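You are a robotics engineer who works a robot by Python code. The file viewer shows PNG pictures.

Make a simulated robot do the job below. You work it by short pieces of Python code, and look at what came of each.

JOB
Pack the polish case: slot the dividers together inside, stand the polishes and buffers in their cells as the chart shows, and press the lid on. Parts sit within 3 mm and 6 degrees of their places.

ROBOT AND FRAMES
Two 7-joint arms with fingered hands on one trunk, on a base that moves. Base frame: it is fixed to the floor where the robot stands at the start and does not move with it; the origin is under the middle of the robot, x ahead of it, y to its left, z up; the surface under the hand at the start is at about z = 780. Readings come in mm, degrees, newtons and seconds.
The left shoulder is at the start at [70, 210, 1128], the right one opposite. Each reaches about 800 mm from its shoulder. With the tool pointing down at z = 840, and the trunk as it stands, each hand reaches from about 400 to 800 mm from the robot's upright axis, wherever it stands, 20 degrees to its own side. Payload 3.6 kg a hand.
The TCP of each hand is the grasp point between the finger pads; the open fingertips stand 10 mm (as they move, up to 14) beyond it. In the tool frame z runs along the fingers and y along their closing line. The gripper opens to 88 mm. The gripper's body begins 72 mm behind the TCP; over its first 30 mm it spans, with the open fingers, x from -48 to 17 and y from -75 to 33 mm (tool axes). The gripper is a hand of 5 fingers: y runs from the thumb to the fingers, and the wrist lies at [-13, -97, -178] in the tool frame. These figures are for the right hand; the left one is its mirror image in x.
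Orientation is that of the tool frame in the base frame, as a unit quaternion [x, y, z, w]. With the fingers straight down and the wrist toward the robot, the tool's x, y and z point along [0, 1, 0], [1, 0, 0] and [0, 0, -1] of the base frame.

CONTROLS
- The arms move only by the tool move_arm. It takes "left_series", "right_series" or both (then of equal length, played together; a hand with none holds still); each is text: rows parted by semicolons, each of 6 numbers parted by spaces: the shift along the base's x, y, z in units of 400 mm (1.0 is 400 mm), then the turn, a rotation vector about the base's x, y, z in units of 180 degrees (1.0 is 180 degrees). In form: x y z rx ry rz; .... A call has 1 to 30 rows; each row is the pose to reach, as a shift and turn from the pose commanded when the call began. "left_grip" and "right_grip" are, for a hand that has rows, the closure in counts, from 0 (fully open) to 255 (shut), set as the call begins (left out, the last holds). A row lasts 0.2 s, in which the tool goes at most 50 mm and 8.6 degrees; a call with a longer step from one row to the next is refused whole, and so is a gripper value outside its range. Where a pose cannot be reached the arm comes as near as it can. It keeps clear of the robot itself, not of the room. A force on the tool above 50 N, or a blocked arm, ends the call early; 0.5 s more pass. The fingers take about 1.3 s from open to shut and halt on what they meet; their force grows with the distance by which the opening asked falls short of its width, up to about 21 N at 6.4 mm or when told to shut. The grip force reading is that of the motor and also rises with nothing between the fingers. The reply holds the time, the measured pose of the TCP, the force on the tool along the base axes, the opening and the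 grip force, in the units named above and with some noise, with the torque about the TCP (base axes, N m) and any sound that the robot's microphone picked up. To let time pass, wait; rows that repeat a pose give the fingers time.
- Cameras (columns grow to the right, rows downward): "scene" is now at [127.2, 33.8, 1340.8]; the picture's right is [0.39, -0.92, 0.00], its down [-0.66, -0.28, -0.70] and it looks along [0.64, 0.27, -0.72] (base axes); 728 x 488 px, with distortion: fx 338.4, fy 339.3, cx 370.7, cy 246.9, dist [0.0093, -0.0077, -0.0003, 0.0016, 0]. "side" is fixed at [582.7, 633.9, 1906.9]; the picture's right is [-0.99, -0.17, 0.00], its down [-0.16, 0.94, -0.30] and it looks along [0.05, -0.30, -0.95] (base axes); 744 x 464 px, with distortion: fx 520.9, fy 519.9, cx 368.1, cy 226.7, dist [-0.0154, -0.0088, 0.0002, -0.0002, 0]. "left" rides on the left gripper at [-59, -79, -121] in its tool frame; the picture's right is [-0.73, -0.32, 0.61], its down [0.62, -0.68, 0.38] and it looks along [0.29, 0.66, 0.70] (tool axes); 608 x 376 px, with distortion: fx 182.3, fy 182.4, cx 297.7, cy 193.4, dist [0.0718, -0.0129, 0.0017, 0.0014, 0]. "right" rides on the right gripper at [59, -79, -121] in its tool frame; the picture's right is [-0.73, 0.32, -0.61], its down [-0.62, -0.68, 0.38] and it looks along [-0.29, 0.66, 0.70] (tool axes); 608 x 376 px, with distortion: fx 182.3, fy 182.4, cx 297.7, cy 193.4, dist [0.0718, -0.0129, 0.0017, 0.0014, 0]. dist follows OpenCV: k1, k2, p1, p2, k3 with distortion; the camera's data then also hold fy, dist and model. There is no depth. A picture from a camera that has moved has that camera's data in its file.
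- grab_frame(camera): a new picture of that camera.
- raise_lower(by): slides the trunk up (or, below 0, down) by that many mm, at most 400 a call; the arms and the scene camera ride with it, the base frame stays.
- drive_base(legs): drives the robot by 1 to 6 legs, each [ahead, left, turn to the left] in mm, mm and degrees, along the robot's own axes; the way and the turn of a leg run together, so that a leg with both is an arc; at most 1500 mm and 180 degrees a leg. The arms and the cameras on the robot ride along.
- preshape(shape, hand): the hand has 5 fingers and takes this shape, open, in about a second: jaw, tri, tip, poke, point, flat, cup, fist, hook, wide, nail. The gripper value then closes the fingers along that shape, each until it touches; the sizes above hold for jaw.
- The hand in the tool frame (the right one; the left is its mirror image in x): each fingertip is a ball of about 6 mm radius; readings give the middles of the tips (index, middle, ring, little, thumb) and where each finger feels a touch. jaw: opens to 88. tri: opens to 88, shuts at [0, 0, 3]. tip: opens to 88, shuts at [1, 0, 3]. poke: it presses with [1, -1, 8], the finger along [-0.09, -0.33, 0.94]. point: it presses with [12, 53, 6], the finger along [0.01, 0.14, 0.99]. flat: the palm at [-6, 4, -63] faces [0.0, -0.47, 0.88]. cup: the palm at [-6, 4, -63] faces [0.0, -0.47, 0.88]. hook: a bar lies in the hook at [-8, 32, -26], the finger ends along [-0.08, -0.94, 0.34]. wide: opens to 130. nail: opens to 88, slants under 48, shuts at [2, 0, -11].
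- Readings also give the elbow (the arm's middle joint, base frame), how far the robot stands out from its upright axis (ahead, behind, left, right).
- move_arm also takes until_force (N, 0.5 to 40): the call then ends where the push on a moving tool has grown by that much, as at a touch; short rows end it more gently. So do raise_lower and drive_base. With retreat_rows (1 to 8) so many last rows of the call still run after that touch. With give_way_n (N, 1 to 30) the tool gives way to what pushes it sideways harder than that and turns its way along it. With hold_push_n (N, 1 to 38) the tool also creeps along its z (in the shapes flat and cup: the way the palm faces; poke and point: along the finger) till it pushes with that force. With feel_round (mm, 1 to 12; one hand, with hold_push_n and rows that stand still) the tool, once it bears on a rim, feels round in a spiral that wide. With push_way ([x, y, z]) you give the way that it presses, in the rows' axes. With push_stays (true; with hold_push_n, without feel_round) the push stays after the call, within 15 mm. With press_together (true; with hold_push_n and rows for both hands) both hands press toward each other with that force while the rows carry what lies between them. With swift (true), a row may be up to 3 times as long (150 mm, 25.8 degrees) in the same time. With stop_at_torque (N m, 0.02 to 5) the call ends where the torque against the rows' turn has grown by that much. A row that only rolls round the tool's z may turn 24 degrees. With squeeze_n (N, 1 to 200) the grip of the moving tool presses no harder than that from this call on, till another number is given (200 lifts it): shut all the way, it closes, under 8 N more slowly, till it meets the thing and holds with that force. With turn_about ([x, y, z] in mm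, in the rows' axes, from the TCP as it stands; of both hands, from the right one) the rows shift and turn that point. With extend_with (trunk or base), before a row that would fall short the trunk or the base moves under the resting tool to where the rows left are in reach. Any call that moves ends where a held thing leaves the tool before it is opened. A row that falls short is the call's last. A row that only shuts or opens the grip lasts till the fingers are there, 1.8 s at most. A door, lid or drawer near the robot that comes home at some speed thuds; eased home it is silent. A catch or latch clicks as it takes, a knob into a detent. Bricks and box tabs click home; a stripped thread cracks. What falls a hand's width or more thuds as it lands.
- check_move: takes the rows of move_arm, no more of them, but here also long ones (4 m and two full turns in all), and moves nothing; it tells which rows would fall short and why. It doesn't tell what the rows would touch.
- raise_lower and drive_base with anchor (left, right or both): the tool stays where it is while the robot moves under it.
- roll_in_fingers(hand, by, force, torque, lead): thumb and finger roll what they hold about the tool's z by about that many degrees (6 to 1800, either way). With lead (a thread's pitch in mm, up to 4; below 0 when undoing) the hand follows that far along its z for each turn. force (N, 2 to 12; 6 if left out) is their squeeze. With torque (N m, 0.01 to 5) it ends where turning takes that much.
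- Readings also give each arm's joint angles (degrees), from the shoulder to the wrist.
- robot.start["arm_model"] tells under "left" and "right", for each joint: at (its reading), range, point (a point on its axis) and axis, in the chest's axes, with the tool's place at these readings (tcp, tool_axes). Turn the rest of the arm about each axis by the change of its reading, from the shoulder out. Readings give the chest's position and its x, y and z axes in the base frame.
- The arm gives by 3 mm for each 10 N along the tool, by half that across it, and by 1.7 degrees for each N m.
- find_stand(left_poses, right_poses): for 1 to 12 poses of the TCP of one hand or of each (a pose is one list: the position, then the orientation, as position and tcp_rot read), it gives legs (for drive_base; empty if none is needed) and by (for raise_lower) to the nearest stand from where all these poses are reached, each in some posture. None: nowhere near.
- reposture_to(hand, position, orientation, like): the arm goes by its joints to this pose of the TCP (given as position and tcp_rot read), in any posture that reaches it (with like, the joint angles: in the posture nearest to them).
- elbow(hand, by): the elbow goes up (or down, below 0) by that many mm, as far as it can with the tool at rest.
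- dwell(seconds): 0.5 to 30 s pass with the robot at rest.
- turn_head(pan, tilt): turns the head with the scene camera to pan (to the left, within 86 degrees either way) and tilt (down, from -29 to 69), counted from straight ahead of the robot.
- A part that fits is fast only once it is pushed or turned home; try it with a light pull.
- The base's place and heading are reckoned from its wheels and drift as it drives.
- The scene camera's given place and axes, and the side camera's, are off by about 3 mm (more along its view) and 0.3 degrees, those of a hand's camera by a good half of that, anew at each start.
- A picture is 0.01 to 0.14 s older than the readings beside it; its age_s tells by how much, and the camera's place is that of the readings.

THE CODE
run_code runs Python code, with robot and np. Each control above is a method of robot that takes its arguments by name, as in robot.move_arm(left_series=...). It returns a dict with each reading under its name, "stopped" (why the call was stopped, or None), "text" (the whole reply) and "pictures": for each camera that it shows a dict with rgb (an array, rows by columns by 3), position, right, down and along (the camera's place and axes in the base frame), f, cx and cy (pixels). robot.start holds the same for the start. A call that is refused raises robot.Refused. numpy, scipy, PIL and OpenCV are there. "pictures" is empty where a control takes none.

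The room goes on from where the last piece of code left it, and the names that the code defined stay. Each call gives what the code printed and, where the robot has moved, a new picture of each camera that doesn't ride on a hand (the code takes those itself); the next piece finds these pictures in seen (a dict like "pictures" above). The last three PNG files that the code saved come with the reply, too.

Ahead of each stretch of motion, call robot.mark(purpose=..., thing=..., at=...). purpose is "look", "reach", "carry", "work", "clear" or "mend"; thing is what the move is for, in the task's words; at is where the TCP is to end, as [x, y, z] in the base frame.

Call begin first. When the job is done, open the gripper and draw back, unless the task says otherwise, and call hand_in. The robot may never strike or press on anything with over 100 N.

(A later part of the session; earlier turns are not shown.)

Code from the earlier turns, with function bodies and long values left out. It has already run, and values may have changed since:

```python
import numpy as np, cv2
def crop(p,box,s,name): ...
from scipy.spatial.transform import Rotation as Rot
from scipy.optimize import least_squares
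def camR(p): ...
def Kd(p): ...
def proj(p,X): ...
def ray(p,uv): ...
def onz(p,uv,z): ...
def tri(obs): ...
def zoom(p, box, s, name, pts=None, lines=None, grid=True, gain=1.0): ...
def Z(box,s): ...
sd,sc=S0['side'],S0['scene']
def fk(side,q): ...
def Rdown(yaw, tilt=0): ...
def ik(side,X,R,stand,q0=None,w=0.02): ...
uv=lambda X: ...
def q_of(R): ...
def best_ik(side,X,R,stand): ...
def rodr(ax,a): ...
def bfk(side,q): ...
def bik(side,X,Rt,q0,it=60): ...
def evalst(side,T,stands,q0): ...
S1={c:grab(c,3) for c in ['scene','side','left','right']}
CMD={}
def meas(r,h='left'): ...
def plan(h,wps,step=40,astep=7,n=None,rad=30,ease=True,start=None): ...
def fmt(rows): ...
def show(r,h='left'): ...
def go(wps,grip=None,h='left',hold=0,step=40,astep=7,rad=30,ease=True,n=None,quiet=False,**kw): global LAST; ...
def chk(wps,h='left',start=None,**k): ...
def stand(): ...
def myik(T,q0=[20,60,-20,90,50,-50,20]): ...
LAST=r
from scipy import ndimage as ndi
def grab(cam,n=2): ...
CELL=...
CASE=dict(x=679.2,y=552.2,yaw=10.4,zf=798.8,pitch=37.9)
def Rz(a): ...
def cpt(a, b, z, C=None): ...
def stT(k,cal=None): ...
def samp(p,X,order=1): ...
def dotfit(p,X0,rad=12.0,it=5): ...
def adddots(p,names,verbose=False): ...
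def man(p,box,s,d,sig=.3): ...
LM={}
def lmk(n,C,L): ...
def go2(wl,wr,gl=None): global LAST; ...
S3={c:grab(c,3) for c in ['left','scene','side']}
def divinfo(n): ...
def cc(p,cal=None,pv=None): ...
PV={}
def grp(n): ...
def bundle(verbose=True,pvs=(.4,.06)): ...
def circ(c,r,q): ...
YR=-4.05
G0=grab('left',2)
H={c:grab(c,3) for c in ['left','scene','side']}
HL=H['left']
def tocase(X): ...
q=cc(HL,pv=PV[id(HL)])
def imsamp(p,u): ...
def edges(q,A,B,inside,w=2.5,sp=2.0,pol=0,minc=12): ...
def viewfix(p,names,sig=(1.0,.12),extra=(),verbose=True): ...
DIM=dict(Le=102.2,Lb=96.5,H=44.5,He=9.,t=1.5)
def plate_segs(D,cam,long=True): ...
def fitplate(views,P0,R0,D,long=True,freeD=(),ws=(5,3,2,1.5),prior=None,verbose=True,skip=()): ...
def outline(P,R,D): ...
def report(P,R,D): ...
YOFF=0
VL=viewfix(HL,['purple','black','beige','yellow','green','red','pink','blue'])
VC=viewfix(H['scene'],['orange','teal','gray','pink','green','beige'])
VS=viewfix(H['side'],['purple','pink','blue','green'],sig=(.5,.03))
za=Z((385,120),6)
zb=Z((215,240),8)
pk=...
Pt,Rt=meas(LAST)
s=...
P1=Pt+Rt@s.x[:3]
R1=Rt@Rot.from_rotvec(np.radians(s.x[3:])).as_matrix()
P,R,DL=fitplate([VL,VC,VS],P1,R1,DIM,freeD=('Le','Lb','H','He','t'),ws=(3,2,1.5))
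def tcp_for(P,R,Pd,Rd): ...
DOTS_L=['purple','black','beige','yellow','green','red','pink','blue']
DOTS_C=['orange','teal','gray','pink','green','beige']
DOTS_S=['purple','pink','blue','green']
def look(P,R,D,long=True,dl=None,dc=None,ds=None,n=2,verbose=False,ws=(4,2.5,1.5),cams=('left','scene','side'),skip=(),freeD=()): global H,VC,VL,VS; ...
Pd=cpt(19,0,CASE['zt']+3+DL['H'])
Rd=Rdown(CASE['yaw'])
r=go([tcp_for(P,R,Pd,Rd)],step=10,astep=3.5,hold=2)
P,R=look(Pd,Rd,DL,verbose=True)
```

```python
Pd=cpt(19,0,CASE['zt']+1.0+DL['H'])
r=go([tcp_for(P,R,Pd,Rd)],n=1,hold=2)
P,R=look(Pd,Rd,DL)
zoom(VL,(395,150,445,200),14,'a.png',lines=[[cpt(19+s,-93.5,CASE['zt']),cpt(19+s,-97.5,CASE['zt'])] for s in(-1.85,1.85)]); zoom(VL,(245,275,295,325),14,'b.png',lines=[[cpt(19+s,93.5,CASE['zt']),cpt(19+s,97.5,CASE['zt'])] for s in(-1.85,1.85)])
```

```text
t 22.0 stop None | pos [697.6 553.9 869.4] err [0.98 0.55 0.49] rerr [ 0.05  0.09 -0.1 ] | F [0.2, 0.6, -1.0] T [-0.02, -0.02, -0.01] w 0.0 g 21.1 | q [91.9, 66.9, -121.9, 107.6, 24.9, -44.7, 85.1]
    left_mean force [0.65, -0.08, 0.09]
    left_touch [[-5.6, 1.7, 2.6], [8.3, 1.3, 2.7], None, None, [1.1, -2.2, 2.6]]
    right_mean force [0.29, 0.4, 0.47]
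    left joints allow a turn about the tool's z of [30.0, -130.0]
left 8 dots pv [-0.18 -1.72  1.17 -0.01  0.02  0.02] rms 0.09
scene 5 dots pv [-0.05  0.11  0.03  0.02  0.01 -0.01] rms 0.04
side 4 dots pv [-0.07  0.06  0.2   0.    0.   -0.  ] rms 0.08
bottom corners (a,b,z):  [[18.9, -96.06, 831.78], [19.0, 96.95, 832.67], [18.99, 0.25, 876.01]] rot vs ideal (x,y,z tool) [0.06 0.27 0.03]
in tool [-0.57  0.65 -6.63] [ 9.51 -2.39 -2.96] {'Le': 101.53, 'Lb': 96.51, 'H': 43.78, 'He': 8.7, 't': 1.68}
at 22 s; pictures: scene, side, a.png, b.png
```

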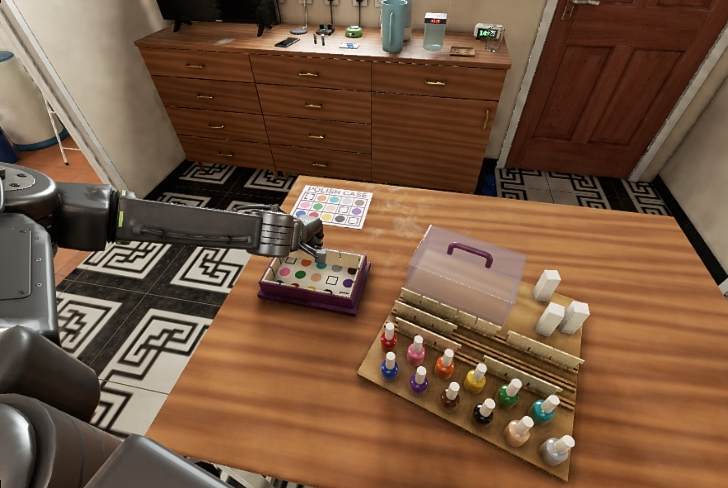

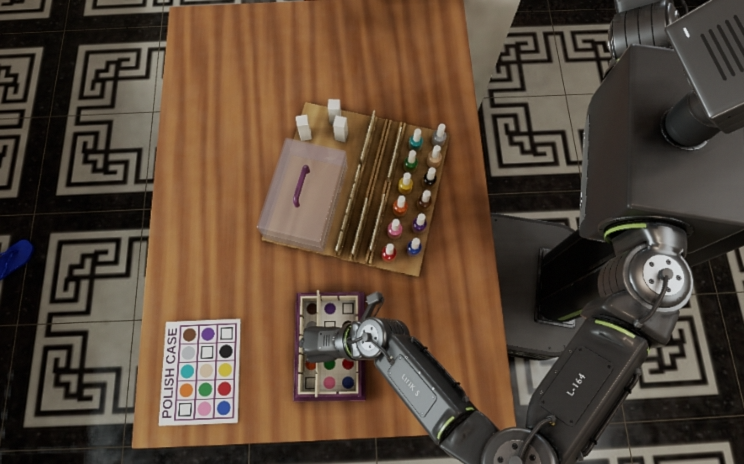

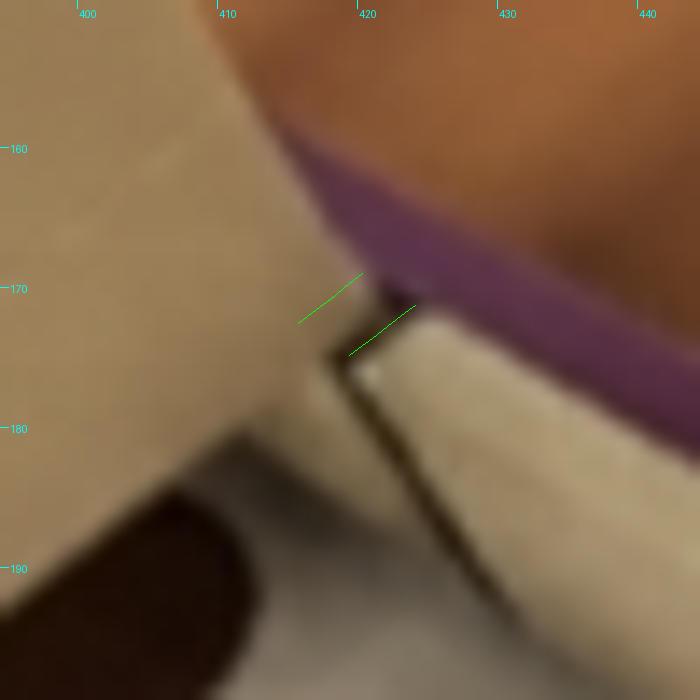

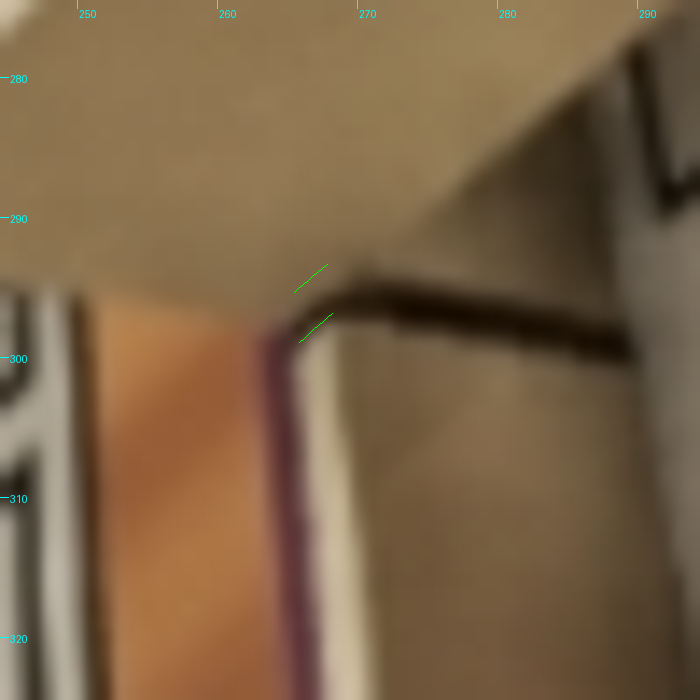

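```python
def down(dzs,dxy=(0,0),**kw):
    """straight rows downward by the listed cumulative depths"""
    global LAST
    rows=np.array([[dxy[0],dxy[1],-d,0,0,0] for d in dzs],float); p0,R0=CMD['left']
    off=meas(LAST)[0]-p0
    r=robot.move_arm(left_series=fmt(rows),**kw); LAST=r; CMD['left']=(p0+rows[-1,:3],R0); show(r)
    if r['stopped'] or 'hold_push_n' in kw: CMD['left']=(meas(r)[0]-off,R0)
    return r
bdir=Rz(CASE['yaw'])[:2,1]; adir=Rz(CASE['yaw'])[:2,0]
r=down([1,2,3,4.5,6.5,9,9,9],dxy=-0.3*bdir,until_force=3)
P,R=look(P+[0,0,-9],R,DL)
zoom(VL,(215,120,440,320),5.5,'a.png',lines=outline(P,R,DL))
```

```text
t 23.8 stop None | pos [696. 554. 861.] err [-0.67  0.94  1.09] rerr [ 0.13  0.18 -0.09] | F [0.4, 0.2, 0.0] T [-0.01, -0.03, 0.0] w 0.0 g 21.3 | q [90.3, 66.2, -121.6, 106.6, 23.4, -44.2, 86.5]
    left_mean force [-0.2, 0.11, -0.78]
    left_touch [[-6.0, 2.2, 3.4], [7.8, 0.7, 3.2], None, None, [0.9, -2.2, 2.3]]
    right_mean force [-0.37, 0.29, -0.24]
    left joints allow a turn about the tool's z of [30.0, -130.0]
left 7 dots pv [ 0.5  -1.33  0.68 -0.01 -0.07 -0.01] rms 0.04
scene 2 dots pv [-0.03  0.07  0.01  0.02  0.   -0.  ] rms 0.02
side 4 dots pv [-0.06  0.06  0.21  0.    0.   -0.  ] rms 0.09
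bottom corners (a,b,z):  [[18.79, -96.38, 823.24], [19.12, 96.63, 823.84], [18.95, -0.01, 867.32]] rot vs ideal (x,y,z tool) [0.   0.18 0.1 ]
in tool [-1.13  2.13 -6.13] [ 9.38 -2.57 -2.9 ] {'Le': 101.53, 'Lb': 96.51, 'H': 43.78, 'He': 8.7, 't': 1.68}
at 24 s; pictures: scene, side, a.png
```

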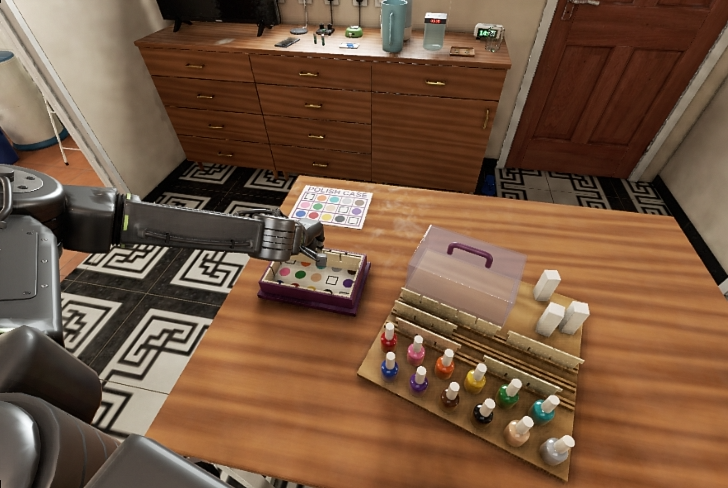

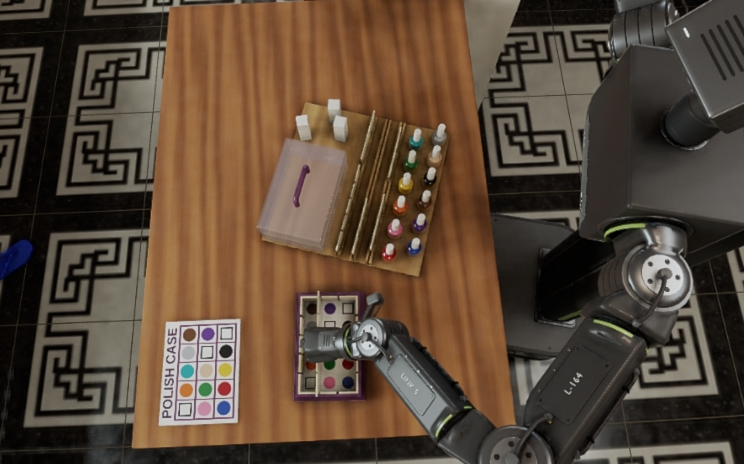

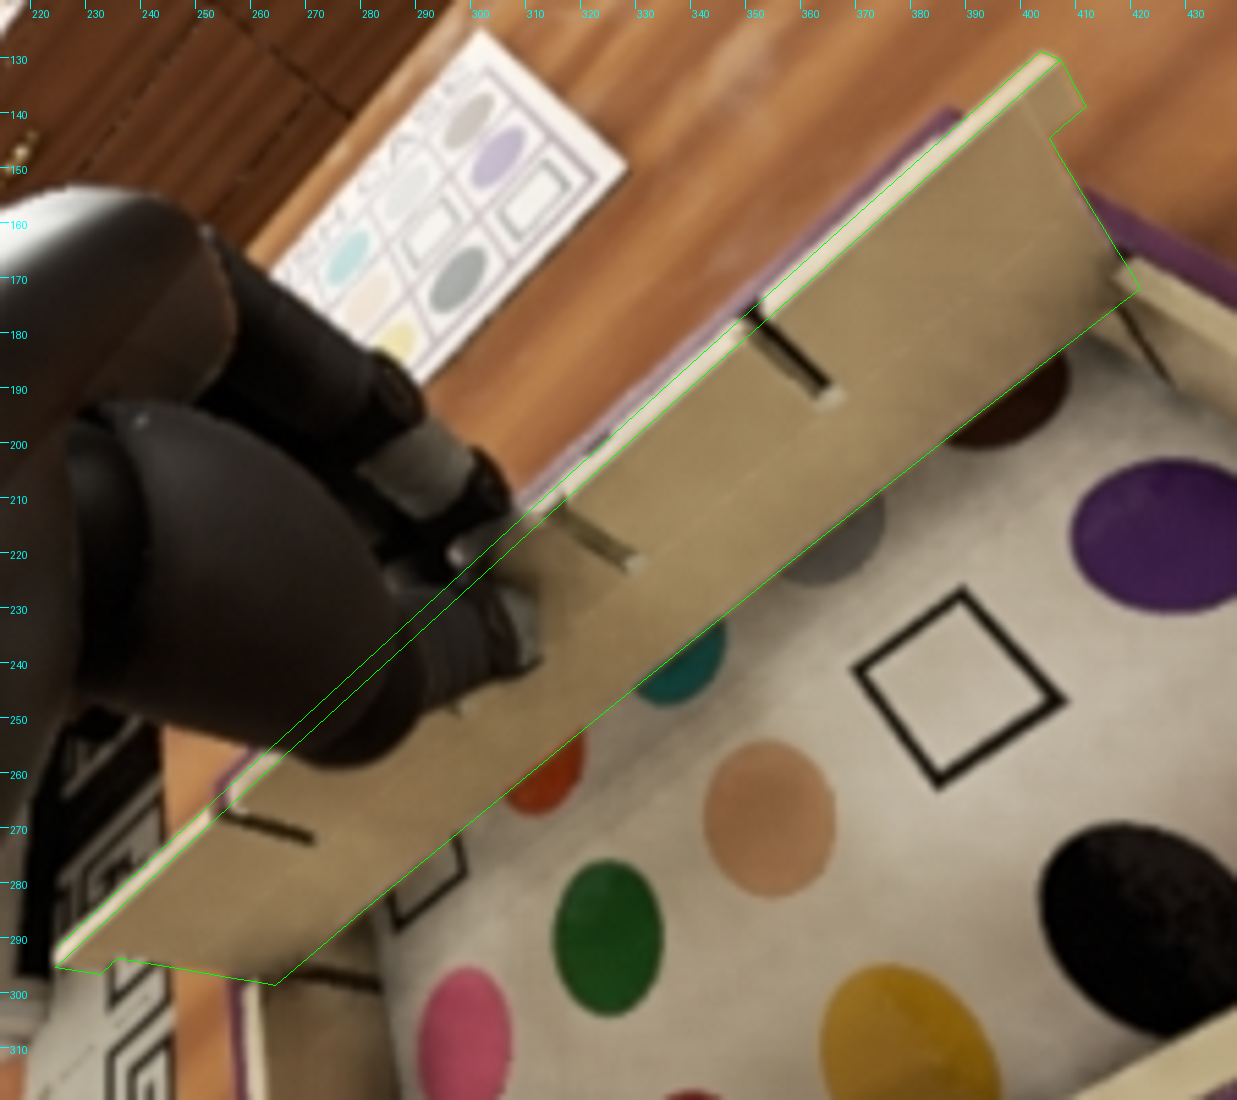

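```python
r=down([3,7.5,12,16.5,20.5,23,24.5,25.7,26.7,27.3,27.3,27.3],until_force=4)
P,R=look(P+[0,0,-26.2],R,DL,skip=[('left','bot'),('scene','bot'),('left','end1'),('left','end-1'),('scene','end1'),('scene','end-1')][2:],ws=(2.5,1.5))
zoom(VL,(215,120,440,320),5.5,'a.png',lines=outline(P,R,DL))
```

```text
t 26.4 stop None | pos [697.6 552.  832.7] err [ 0.93 -1.06  0.09] rerr [0.11 0.17 0.07] | F [-0.3, -0.4, 4.2] T [-0.01, 0.05, 0.0] w 0.0 g 21.1 | q [85.5, 64.3, -120.5, 103.6, 18.9, -42.8, 90.6]
    left_mean force [-0.21, -0.34, 3.1]
    left_touch [[-5.6, 1.3, 3.5], [7.9, 0.7, 2.9], None, None, [1.7, -1.8, 2.6]]
    right_mean force [-0.11, 0.06, -0.26]
    left joints allow a turn about the tool's z of [40.0, -130.0]
left 5 dots pv [ 0.18 -0.48  0.49  0.02 -0.04  0.02] rms 0.05
no dots scene
side 3 dots pv [-0.04  0.12  0.23  0.01  0.   -0.  ] rms 0.09
bottom corners (a,b,z):  [[18.99, -96.93, 797.46], [18.6, 96.08, 798.14], [18.64, -0.58, 841.58]] rot vs ideal (x,y,z tool) [-0.2   0.2  -0.11]
in tool [ 0.6   0.94 -8.83] [ 9.18 -2.52 -2.95] {'Le': 101.53, 'Lb': 96.51, 'H': 43.78, 'He': 8.7, 't': 1.68}
at 26 s; pictures: scene, side, a.png
```

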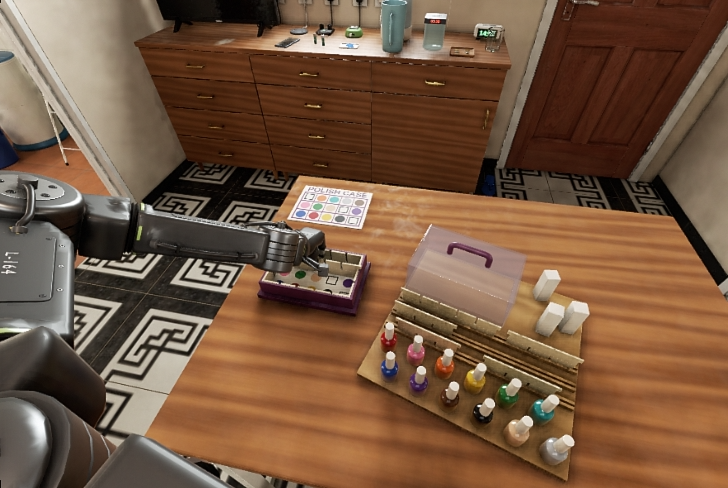

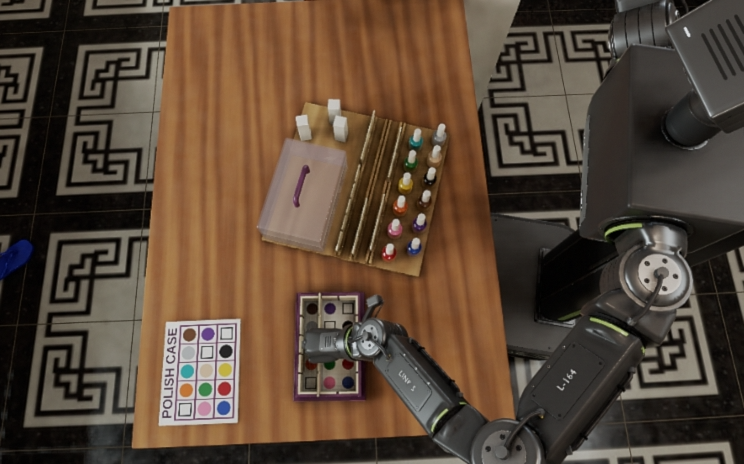

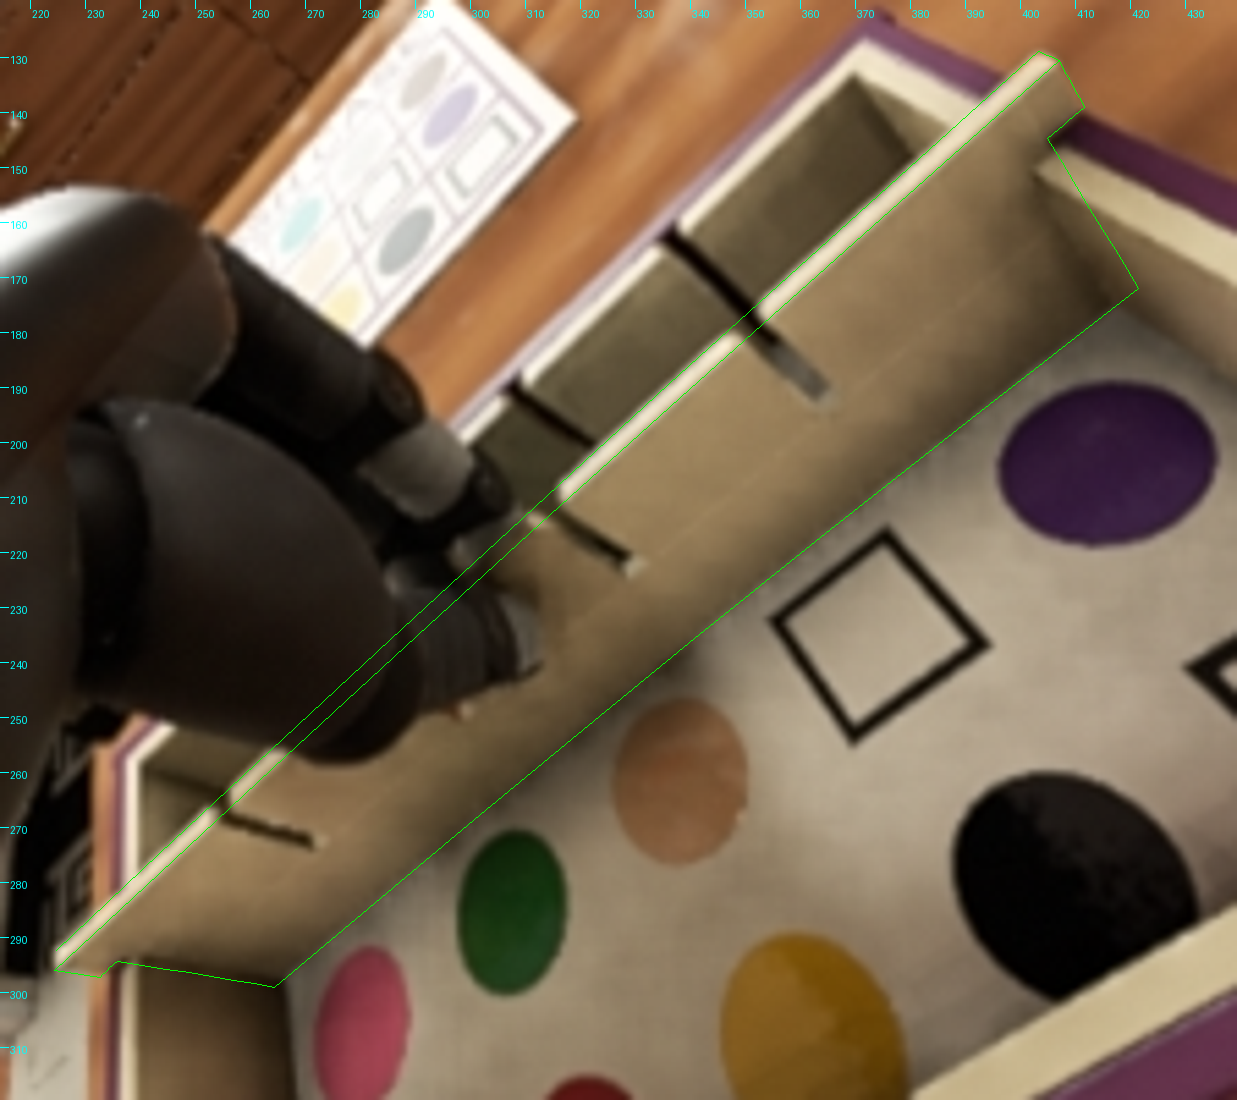

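```python
q=cc(G0); Pt,Rt=G0['cmd']
def toolpt(q,Pt,Rt,uvs,x):
    o=Rt.T@(q['position']-Pt); v=ray(q,uvs)@Rt; return o+v*((x-o[0])/v[:,0])[:,None]
for x in(-7,-9,-11): print(x,toolpt(q,Pt,Rt,[(250,170),(279,187),(297,201),(306.5,212.5)],x).round(1).tolist())
# outermost points seen from above
print(onz(cc(sd),[(294.0,342),(296,340)],915),onz(cc(sd),[(294.0,342),(296,340)],945),cpt(19,0,0))
zoom(q,(230,145,330,255),10,'a.png',gain=1.8,lines=[Pt+np.array([[-8,y,z] for z in(-80,10)])@Rt.T for y in(10,20,30,40)]+[Pt+np.array([[-8,y,z] for y in(0,45)])@Rt.T for z in(0,-20,-40,-60)])
for k in('lid_NL','lid_NR','lid_FL','lid_FR','hL','hR'): print(k,LM[k])
c3,y3,_=divinfo('D3L'); print(c3,y3,[(Rz(YR).T@(LM[k]-c3)).round(1) for k in('lid_NL','lid_NR')])
zoom(S3['side'],(325,95,415,185),10,'b.png',gain=1.4)
```

```text
-7 [[-7.0, 32.1, -54.8], [-7.0, 32.7, -23.3], [-7.0, 27.0, -1.0], [-7.0, 16.5, 7.9]]
-9 [[-9.0, 28.0, -57.3], [-9.0, 28.6, -26.9], [-9.0, 23.0, -5.4], [-9.0, 13.0, 3.1]]
-11 [[-11.0, 23.9, -59.7], [-11.0, 24.4, -30.5], [-11.0, 19.1, -9.8], [-11.0, 9.4, -1.6]]
[[733.95 564.38 915.  ]
 [731.03 560.15 915.  ]] [[729.26 566.38 945.  ]
 [726.43 562.28 945.  ]] [697.33 552.71   0.  ]
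lid_NL [730.59 351.83 876.98]
lid_NR [716.25 143.73 877.11]
lid_FL [865.83 344.72 876.54]
lid_FR [850.52 133.01 876.55]
hL [794.75 282.99 877.23]
hR [789.35 203.17 877.3 ]
[692.16 252.48 835.59] -4.02741392419604 [array([ 31.3, 101.8,  41.4]), array([  31.7, -106.8,   41.5])]
at 26 s; pictures: a.png, b.png
```

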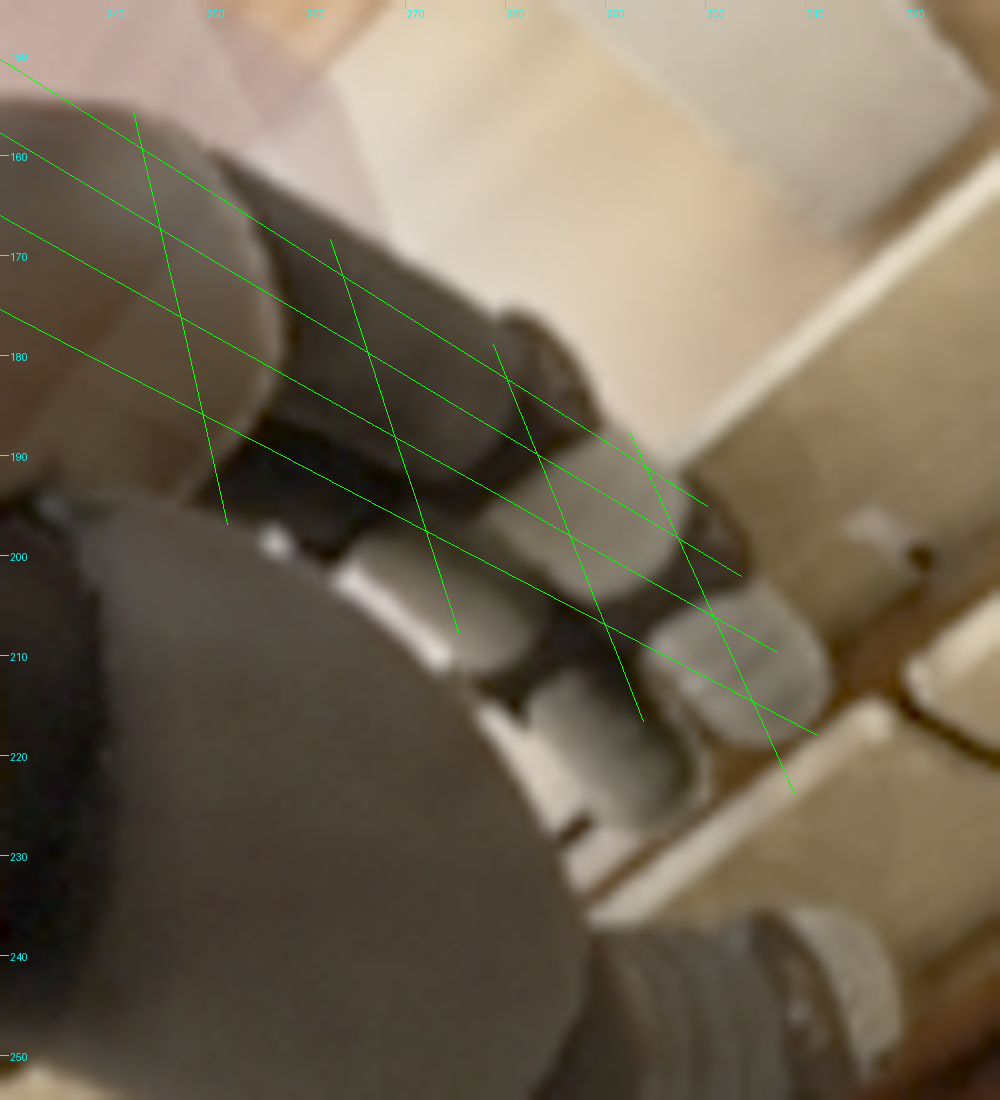

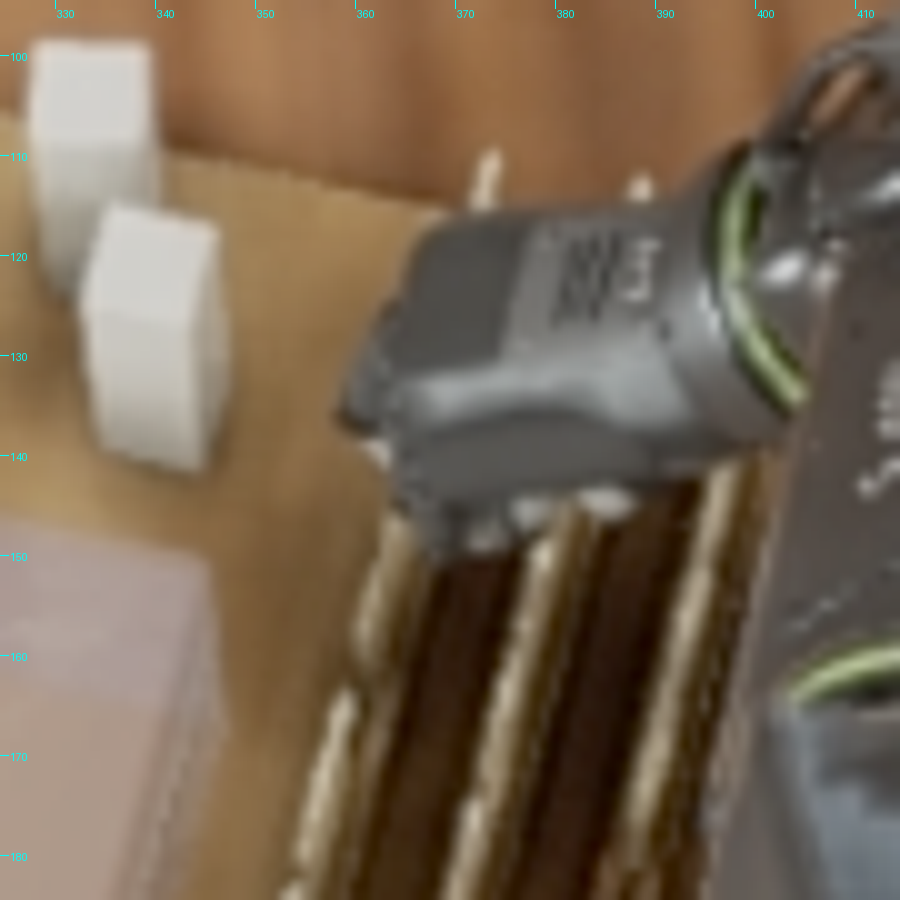

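```python
print('PIP open15',(Rz(-4.2).T@(onz(cc(S3['side']),[(358,136)],907)[0]-[646.5,109.5,880])))
q=cc(S1['scene']); Pt=np.array([535.7,604.7,1121.2]); Rt=Rot.from_quat([0.709,0.705,-0.001,0.001]).as_matrix(); z5=Z((60,80),5)
print('wrist ring',toolpt(q,Pt,Rt,[z5(160,315),z5(230,350),z5(320,350),z5(90,320),z5(10,295)],-10).round())
print('cam body',toolpt(q,Pt,Rt,[z5(250,315),z5(420,363),z5(445,350)],-68).round())
print('thumb open',toolpt(q,Pt,Rt,[z5(550,350),z5(548,490),z5(560,600),z5(570,665)],0).round())
q=cc(G0); Pt,Rt=G0['cmd']
for x in(2,0,-2,-4): print('thumb15',x,toolpt(q,Pt,Rt,[(236,222),(280,248),(305,246),(313,244)],x).round().tolist())
zoom(q,(215,180,330,280),9,'a.png',gain=2.0,lines=[Pt+np.array([[0,y,z] for z in(-80,10)])@Rt.T for y in(-10,-20,-30,-40)]+[Pt+np.array([[0,y,z] for y in(0,-45)])@Rt.T for z in(0,-20,-40,-60)])
zoom(H['scene'],(260,215,380,315),9,'b.png',gain=1.8)
```

```text
PIP open15 [43.79 12.66 27.  ]
wrist ring [[ -10.  -93. -118.]
 [ -10.  -85. -106.]
 [ -10.  -70.  -98.]
 [ -10. -103. -122.]
 [ -10. -112. -131.]]
cam body [[ -68. -107. -137.]
 [ -68.  -85. -117.]
 [ -68.  -80. -117.]]
thumb open [[  0. -17. -68.]
 [  0. -33. -39.]
 [  0. -44. -13.]
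 [  0. -50.   3.]]
thumb15 2 [[2.0, -14.0, -65.0], [2.0, -23.0, -34.0], [2.0, -15.0, -2.0], [2.0, -10.0, 13.0]]
thumb15 0 [[0.0, -16.0, -67.0], [0.0, -25.0, -37.0], [0.0, -17.0, -6.0], [0.0, -12.0, 9.0]]
thumb15 -2 [[-2.0, -18.0, -69.0], [-2.0, -27.0, -39.0], [-2.0, -19.0, -9.0], [-2.0, -14.0, 4.0]]
thumb15 -4 [[-4.0, -20.0, -71.0], [-4.0, -29.0, -42.0], [-4.0, -21.0, -13.0], [-4.0, -17.0, 0.0]]
at 26 s; pictures: a.png, b.png
```

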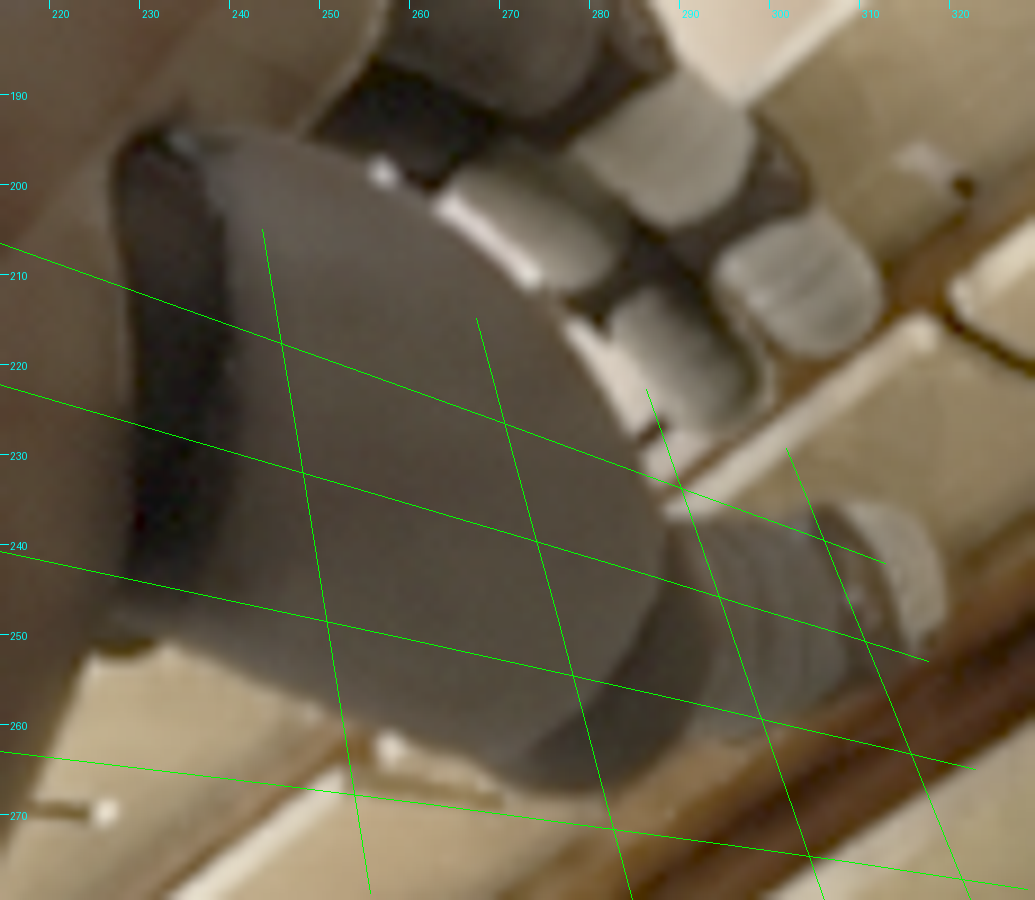

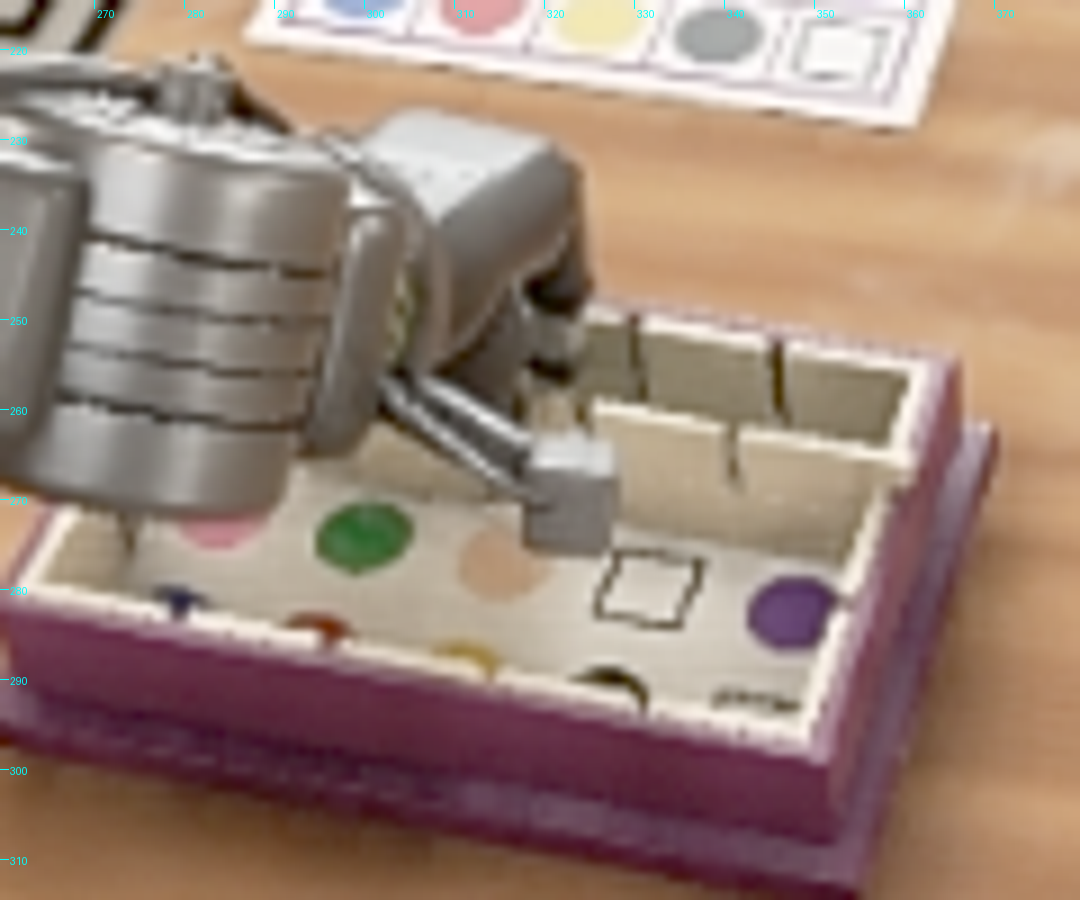

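```python
def go(wps,grip=None,h='left',hold=0,pre=0,step=40,astep=7,rad=30,ease=True,n=None,quiet=False,check=True,**kw):
    global LAST
    rows,end=plan(h,wps,step,astep,n,rad,ease)
    if check:
        t=robot.check_move(**{h+'_series':fmt(rows)})['text']
        if not t.startswith('every row'): raise RuntimeError(t)
    rows=np.vstack([np.zeros((pre,6)),rows]+[rows[-1]]*hold)
    assert len(rows)<=30,len(rows)
    a={h+'_series':fmt(rows)}
    if grip is not None: a[h+'_grip']=int(grip)
    r=robot.move_arm(**a,**kw); LAST=r
    CMD[h]=end
    if not quiet or r['stopped']: show(r,h)
    if r['stopped'] or 'hold_push_n' in kw or 'give_way_n' in kw: CMD[h]=(meas(r,h)[0],end[1])
    return r
def show(r,h='left'):
    p,R=meas(r,h); e=np.degrees(Rot.from_matrix(R@CMD[h][1].T).as_rotvec())
    print('t',r['clock'],'stop',r['stopped'],'| pos',p,'err',p-CMD[h][0],'rerr',e,'| F',r.get(h+'_mean force',r[h+'_ft_force']),'T',r[h+'_torque'],'w',r[h+'_gripper_width'],'g',r[h+'_grasp_force'],'| q',r[h+'_joint angles'])
    for k in r:
        if k not in robot.start and 'mean force' not in k and 'allow a turn' not in k: print('   ',k,r[k])
def grip(c,**kw):
    global LAST
    r=robot.move_arm(left_series='0 0 0 0 0 0',left_grip=int(c),**kw); LAST=r; show(r); print('    tips',r['left_fingertips']); return r
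fl=lambda X:[float(round(v,1)) for v in X]
c3=divinfo('D3L')[0]; print(c3)
GX=-40; Rg=Rdown(YR,-24)
Tg=c3+Rz(YR)@[-0.3,GX,-9]-3*Rg[:,2]; print(Tg)
p0=CMD['left'][0]
robot.mark(purpose='clear',thing='long divider',at=fl(p0+[0,0,40]))
wp=[(p0+[0,0,75],None,35),(Tg+[0,0,85],Rg,30),(Tg+[0,0,28],Rg)]
chk(wp+[(Tg,Rg)])
grip(221)
robot.mark(purpose='reach',thing='second long divider',at=fl(Tg))
r=go(wp,hold=1); print(r['left_fingertips'])
G={c:grab(c,2) for c in ['left','scene','side']}
zoom(cc(G['left']),(150,60,480,376),3.6,'a.png',gain=1.3)
zoom(G['side'],(320,130,420,260),9,'b.png',gain=1.4)
zoom(G['scene'],(390,230,600,400),6,'c.png',gain=1.3)
```

```text
[692.16 252.48 835.59]
[687.82 212.69 829.33]
14 every row is in reach
left fingertips at the last pose, as now bent (base frame): [[692.0, 206.0, 828.0], [693.0, 220.0, 828.0], [664.0, 235.0, 878.0], [662.0, 246.0, 881.0], [684.0, 214.0, 825.0]]
t 28.0 stop None | pos [697.4 553.4 832.6] err [ 0.73  0.34 -0.01] rerr [ 0.14  0.02 -0.09] | F [0.25, -0.03, 1.43] T [0.02, 0.04, 0.02] w 11.3 g 0.0 | q [85.3, 64.3, -120.5, 103.6, 18.7, -42.8, 90.7]
    tips [[-6.8, 11.2, 4.3], [7.1, 11.2, 3.9], [21.3, -4.3, -48.4], [31.3, -7.4, -52.8], [0.3, -11.5, 1.7]]
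t 32.1 stop None | pos [688.2 212.6 856.9] err [ 0.38 -0.09 -0.43] rerr [0.34 0.32 0.15] | F [-0.2, 0.2, 0.3] T [0.04, 0.01, -0.01] w 11.3 g 0.0 | q [76.4, 20.3, -113.8, 104.7, 5.2, -77.2, 109.5]
[[-6.8, 11.2, 4.3], [7.1, 11.2, 3.9], [20.6, -5.1, -47.2], [31.6, -7.0, -51.5], [0.3, -11.5, 1.7]]
at 32 s; pictures: scene, side, a.png, b.png, c.png
```

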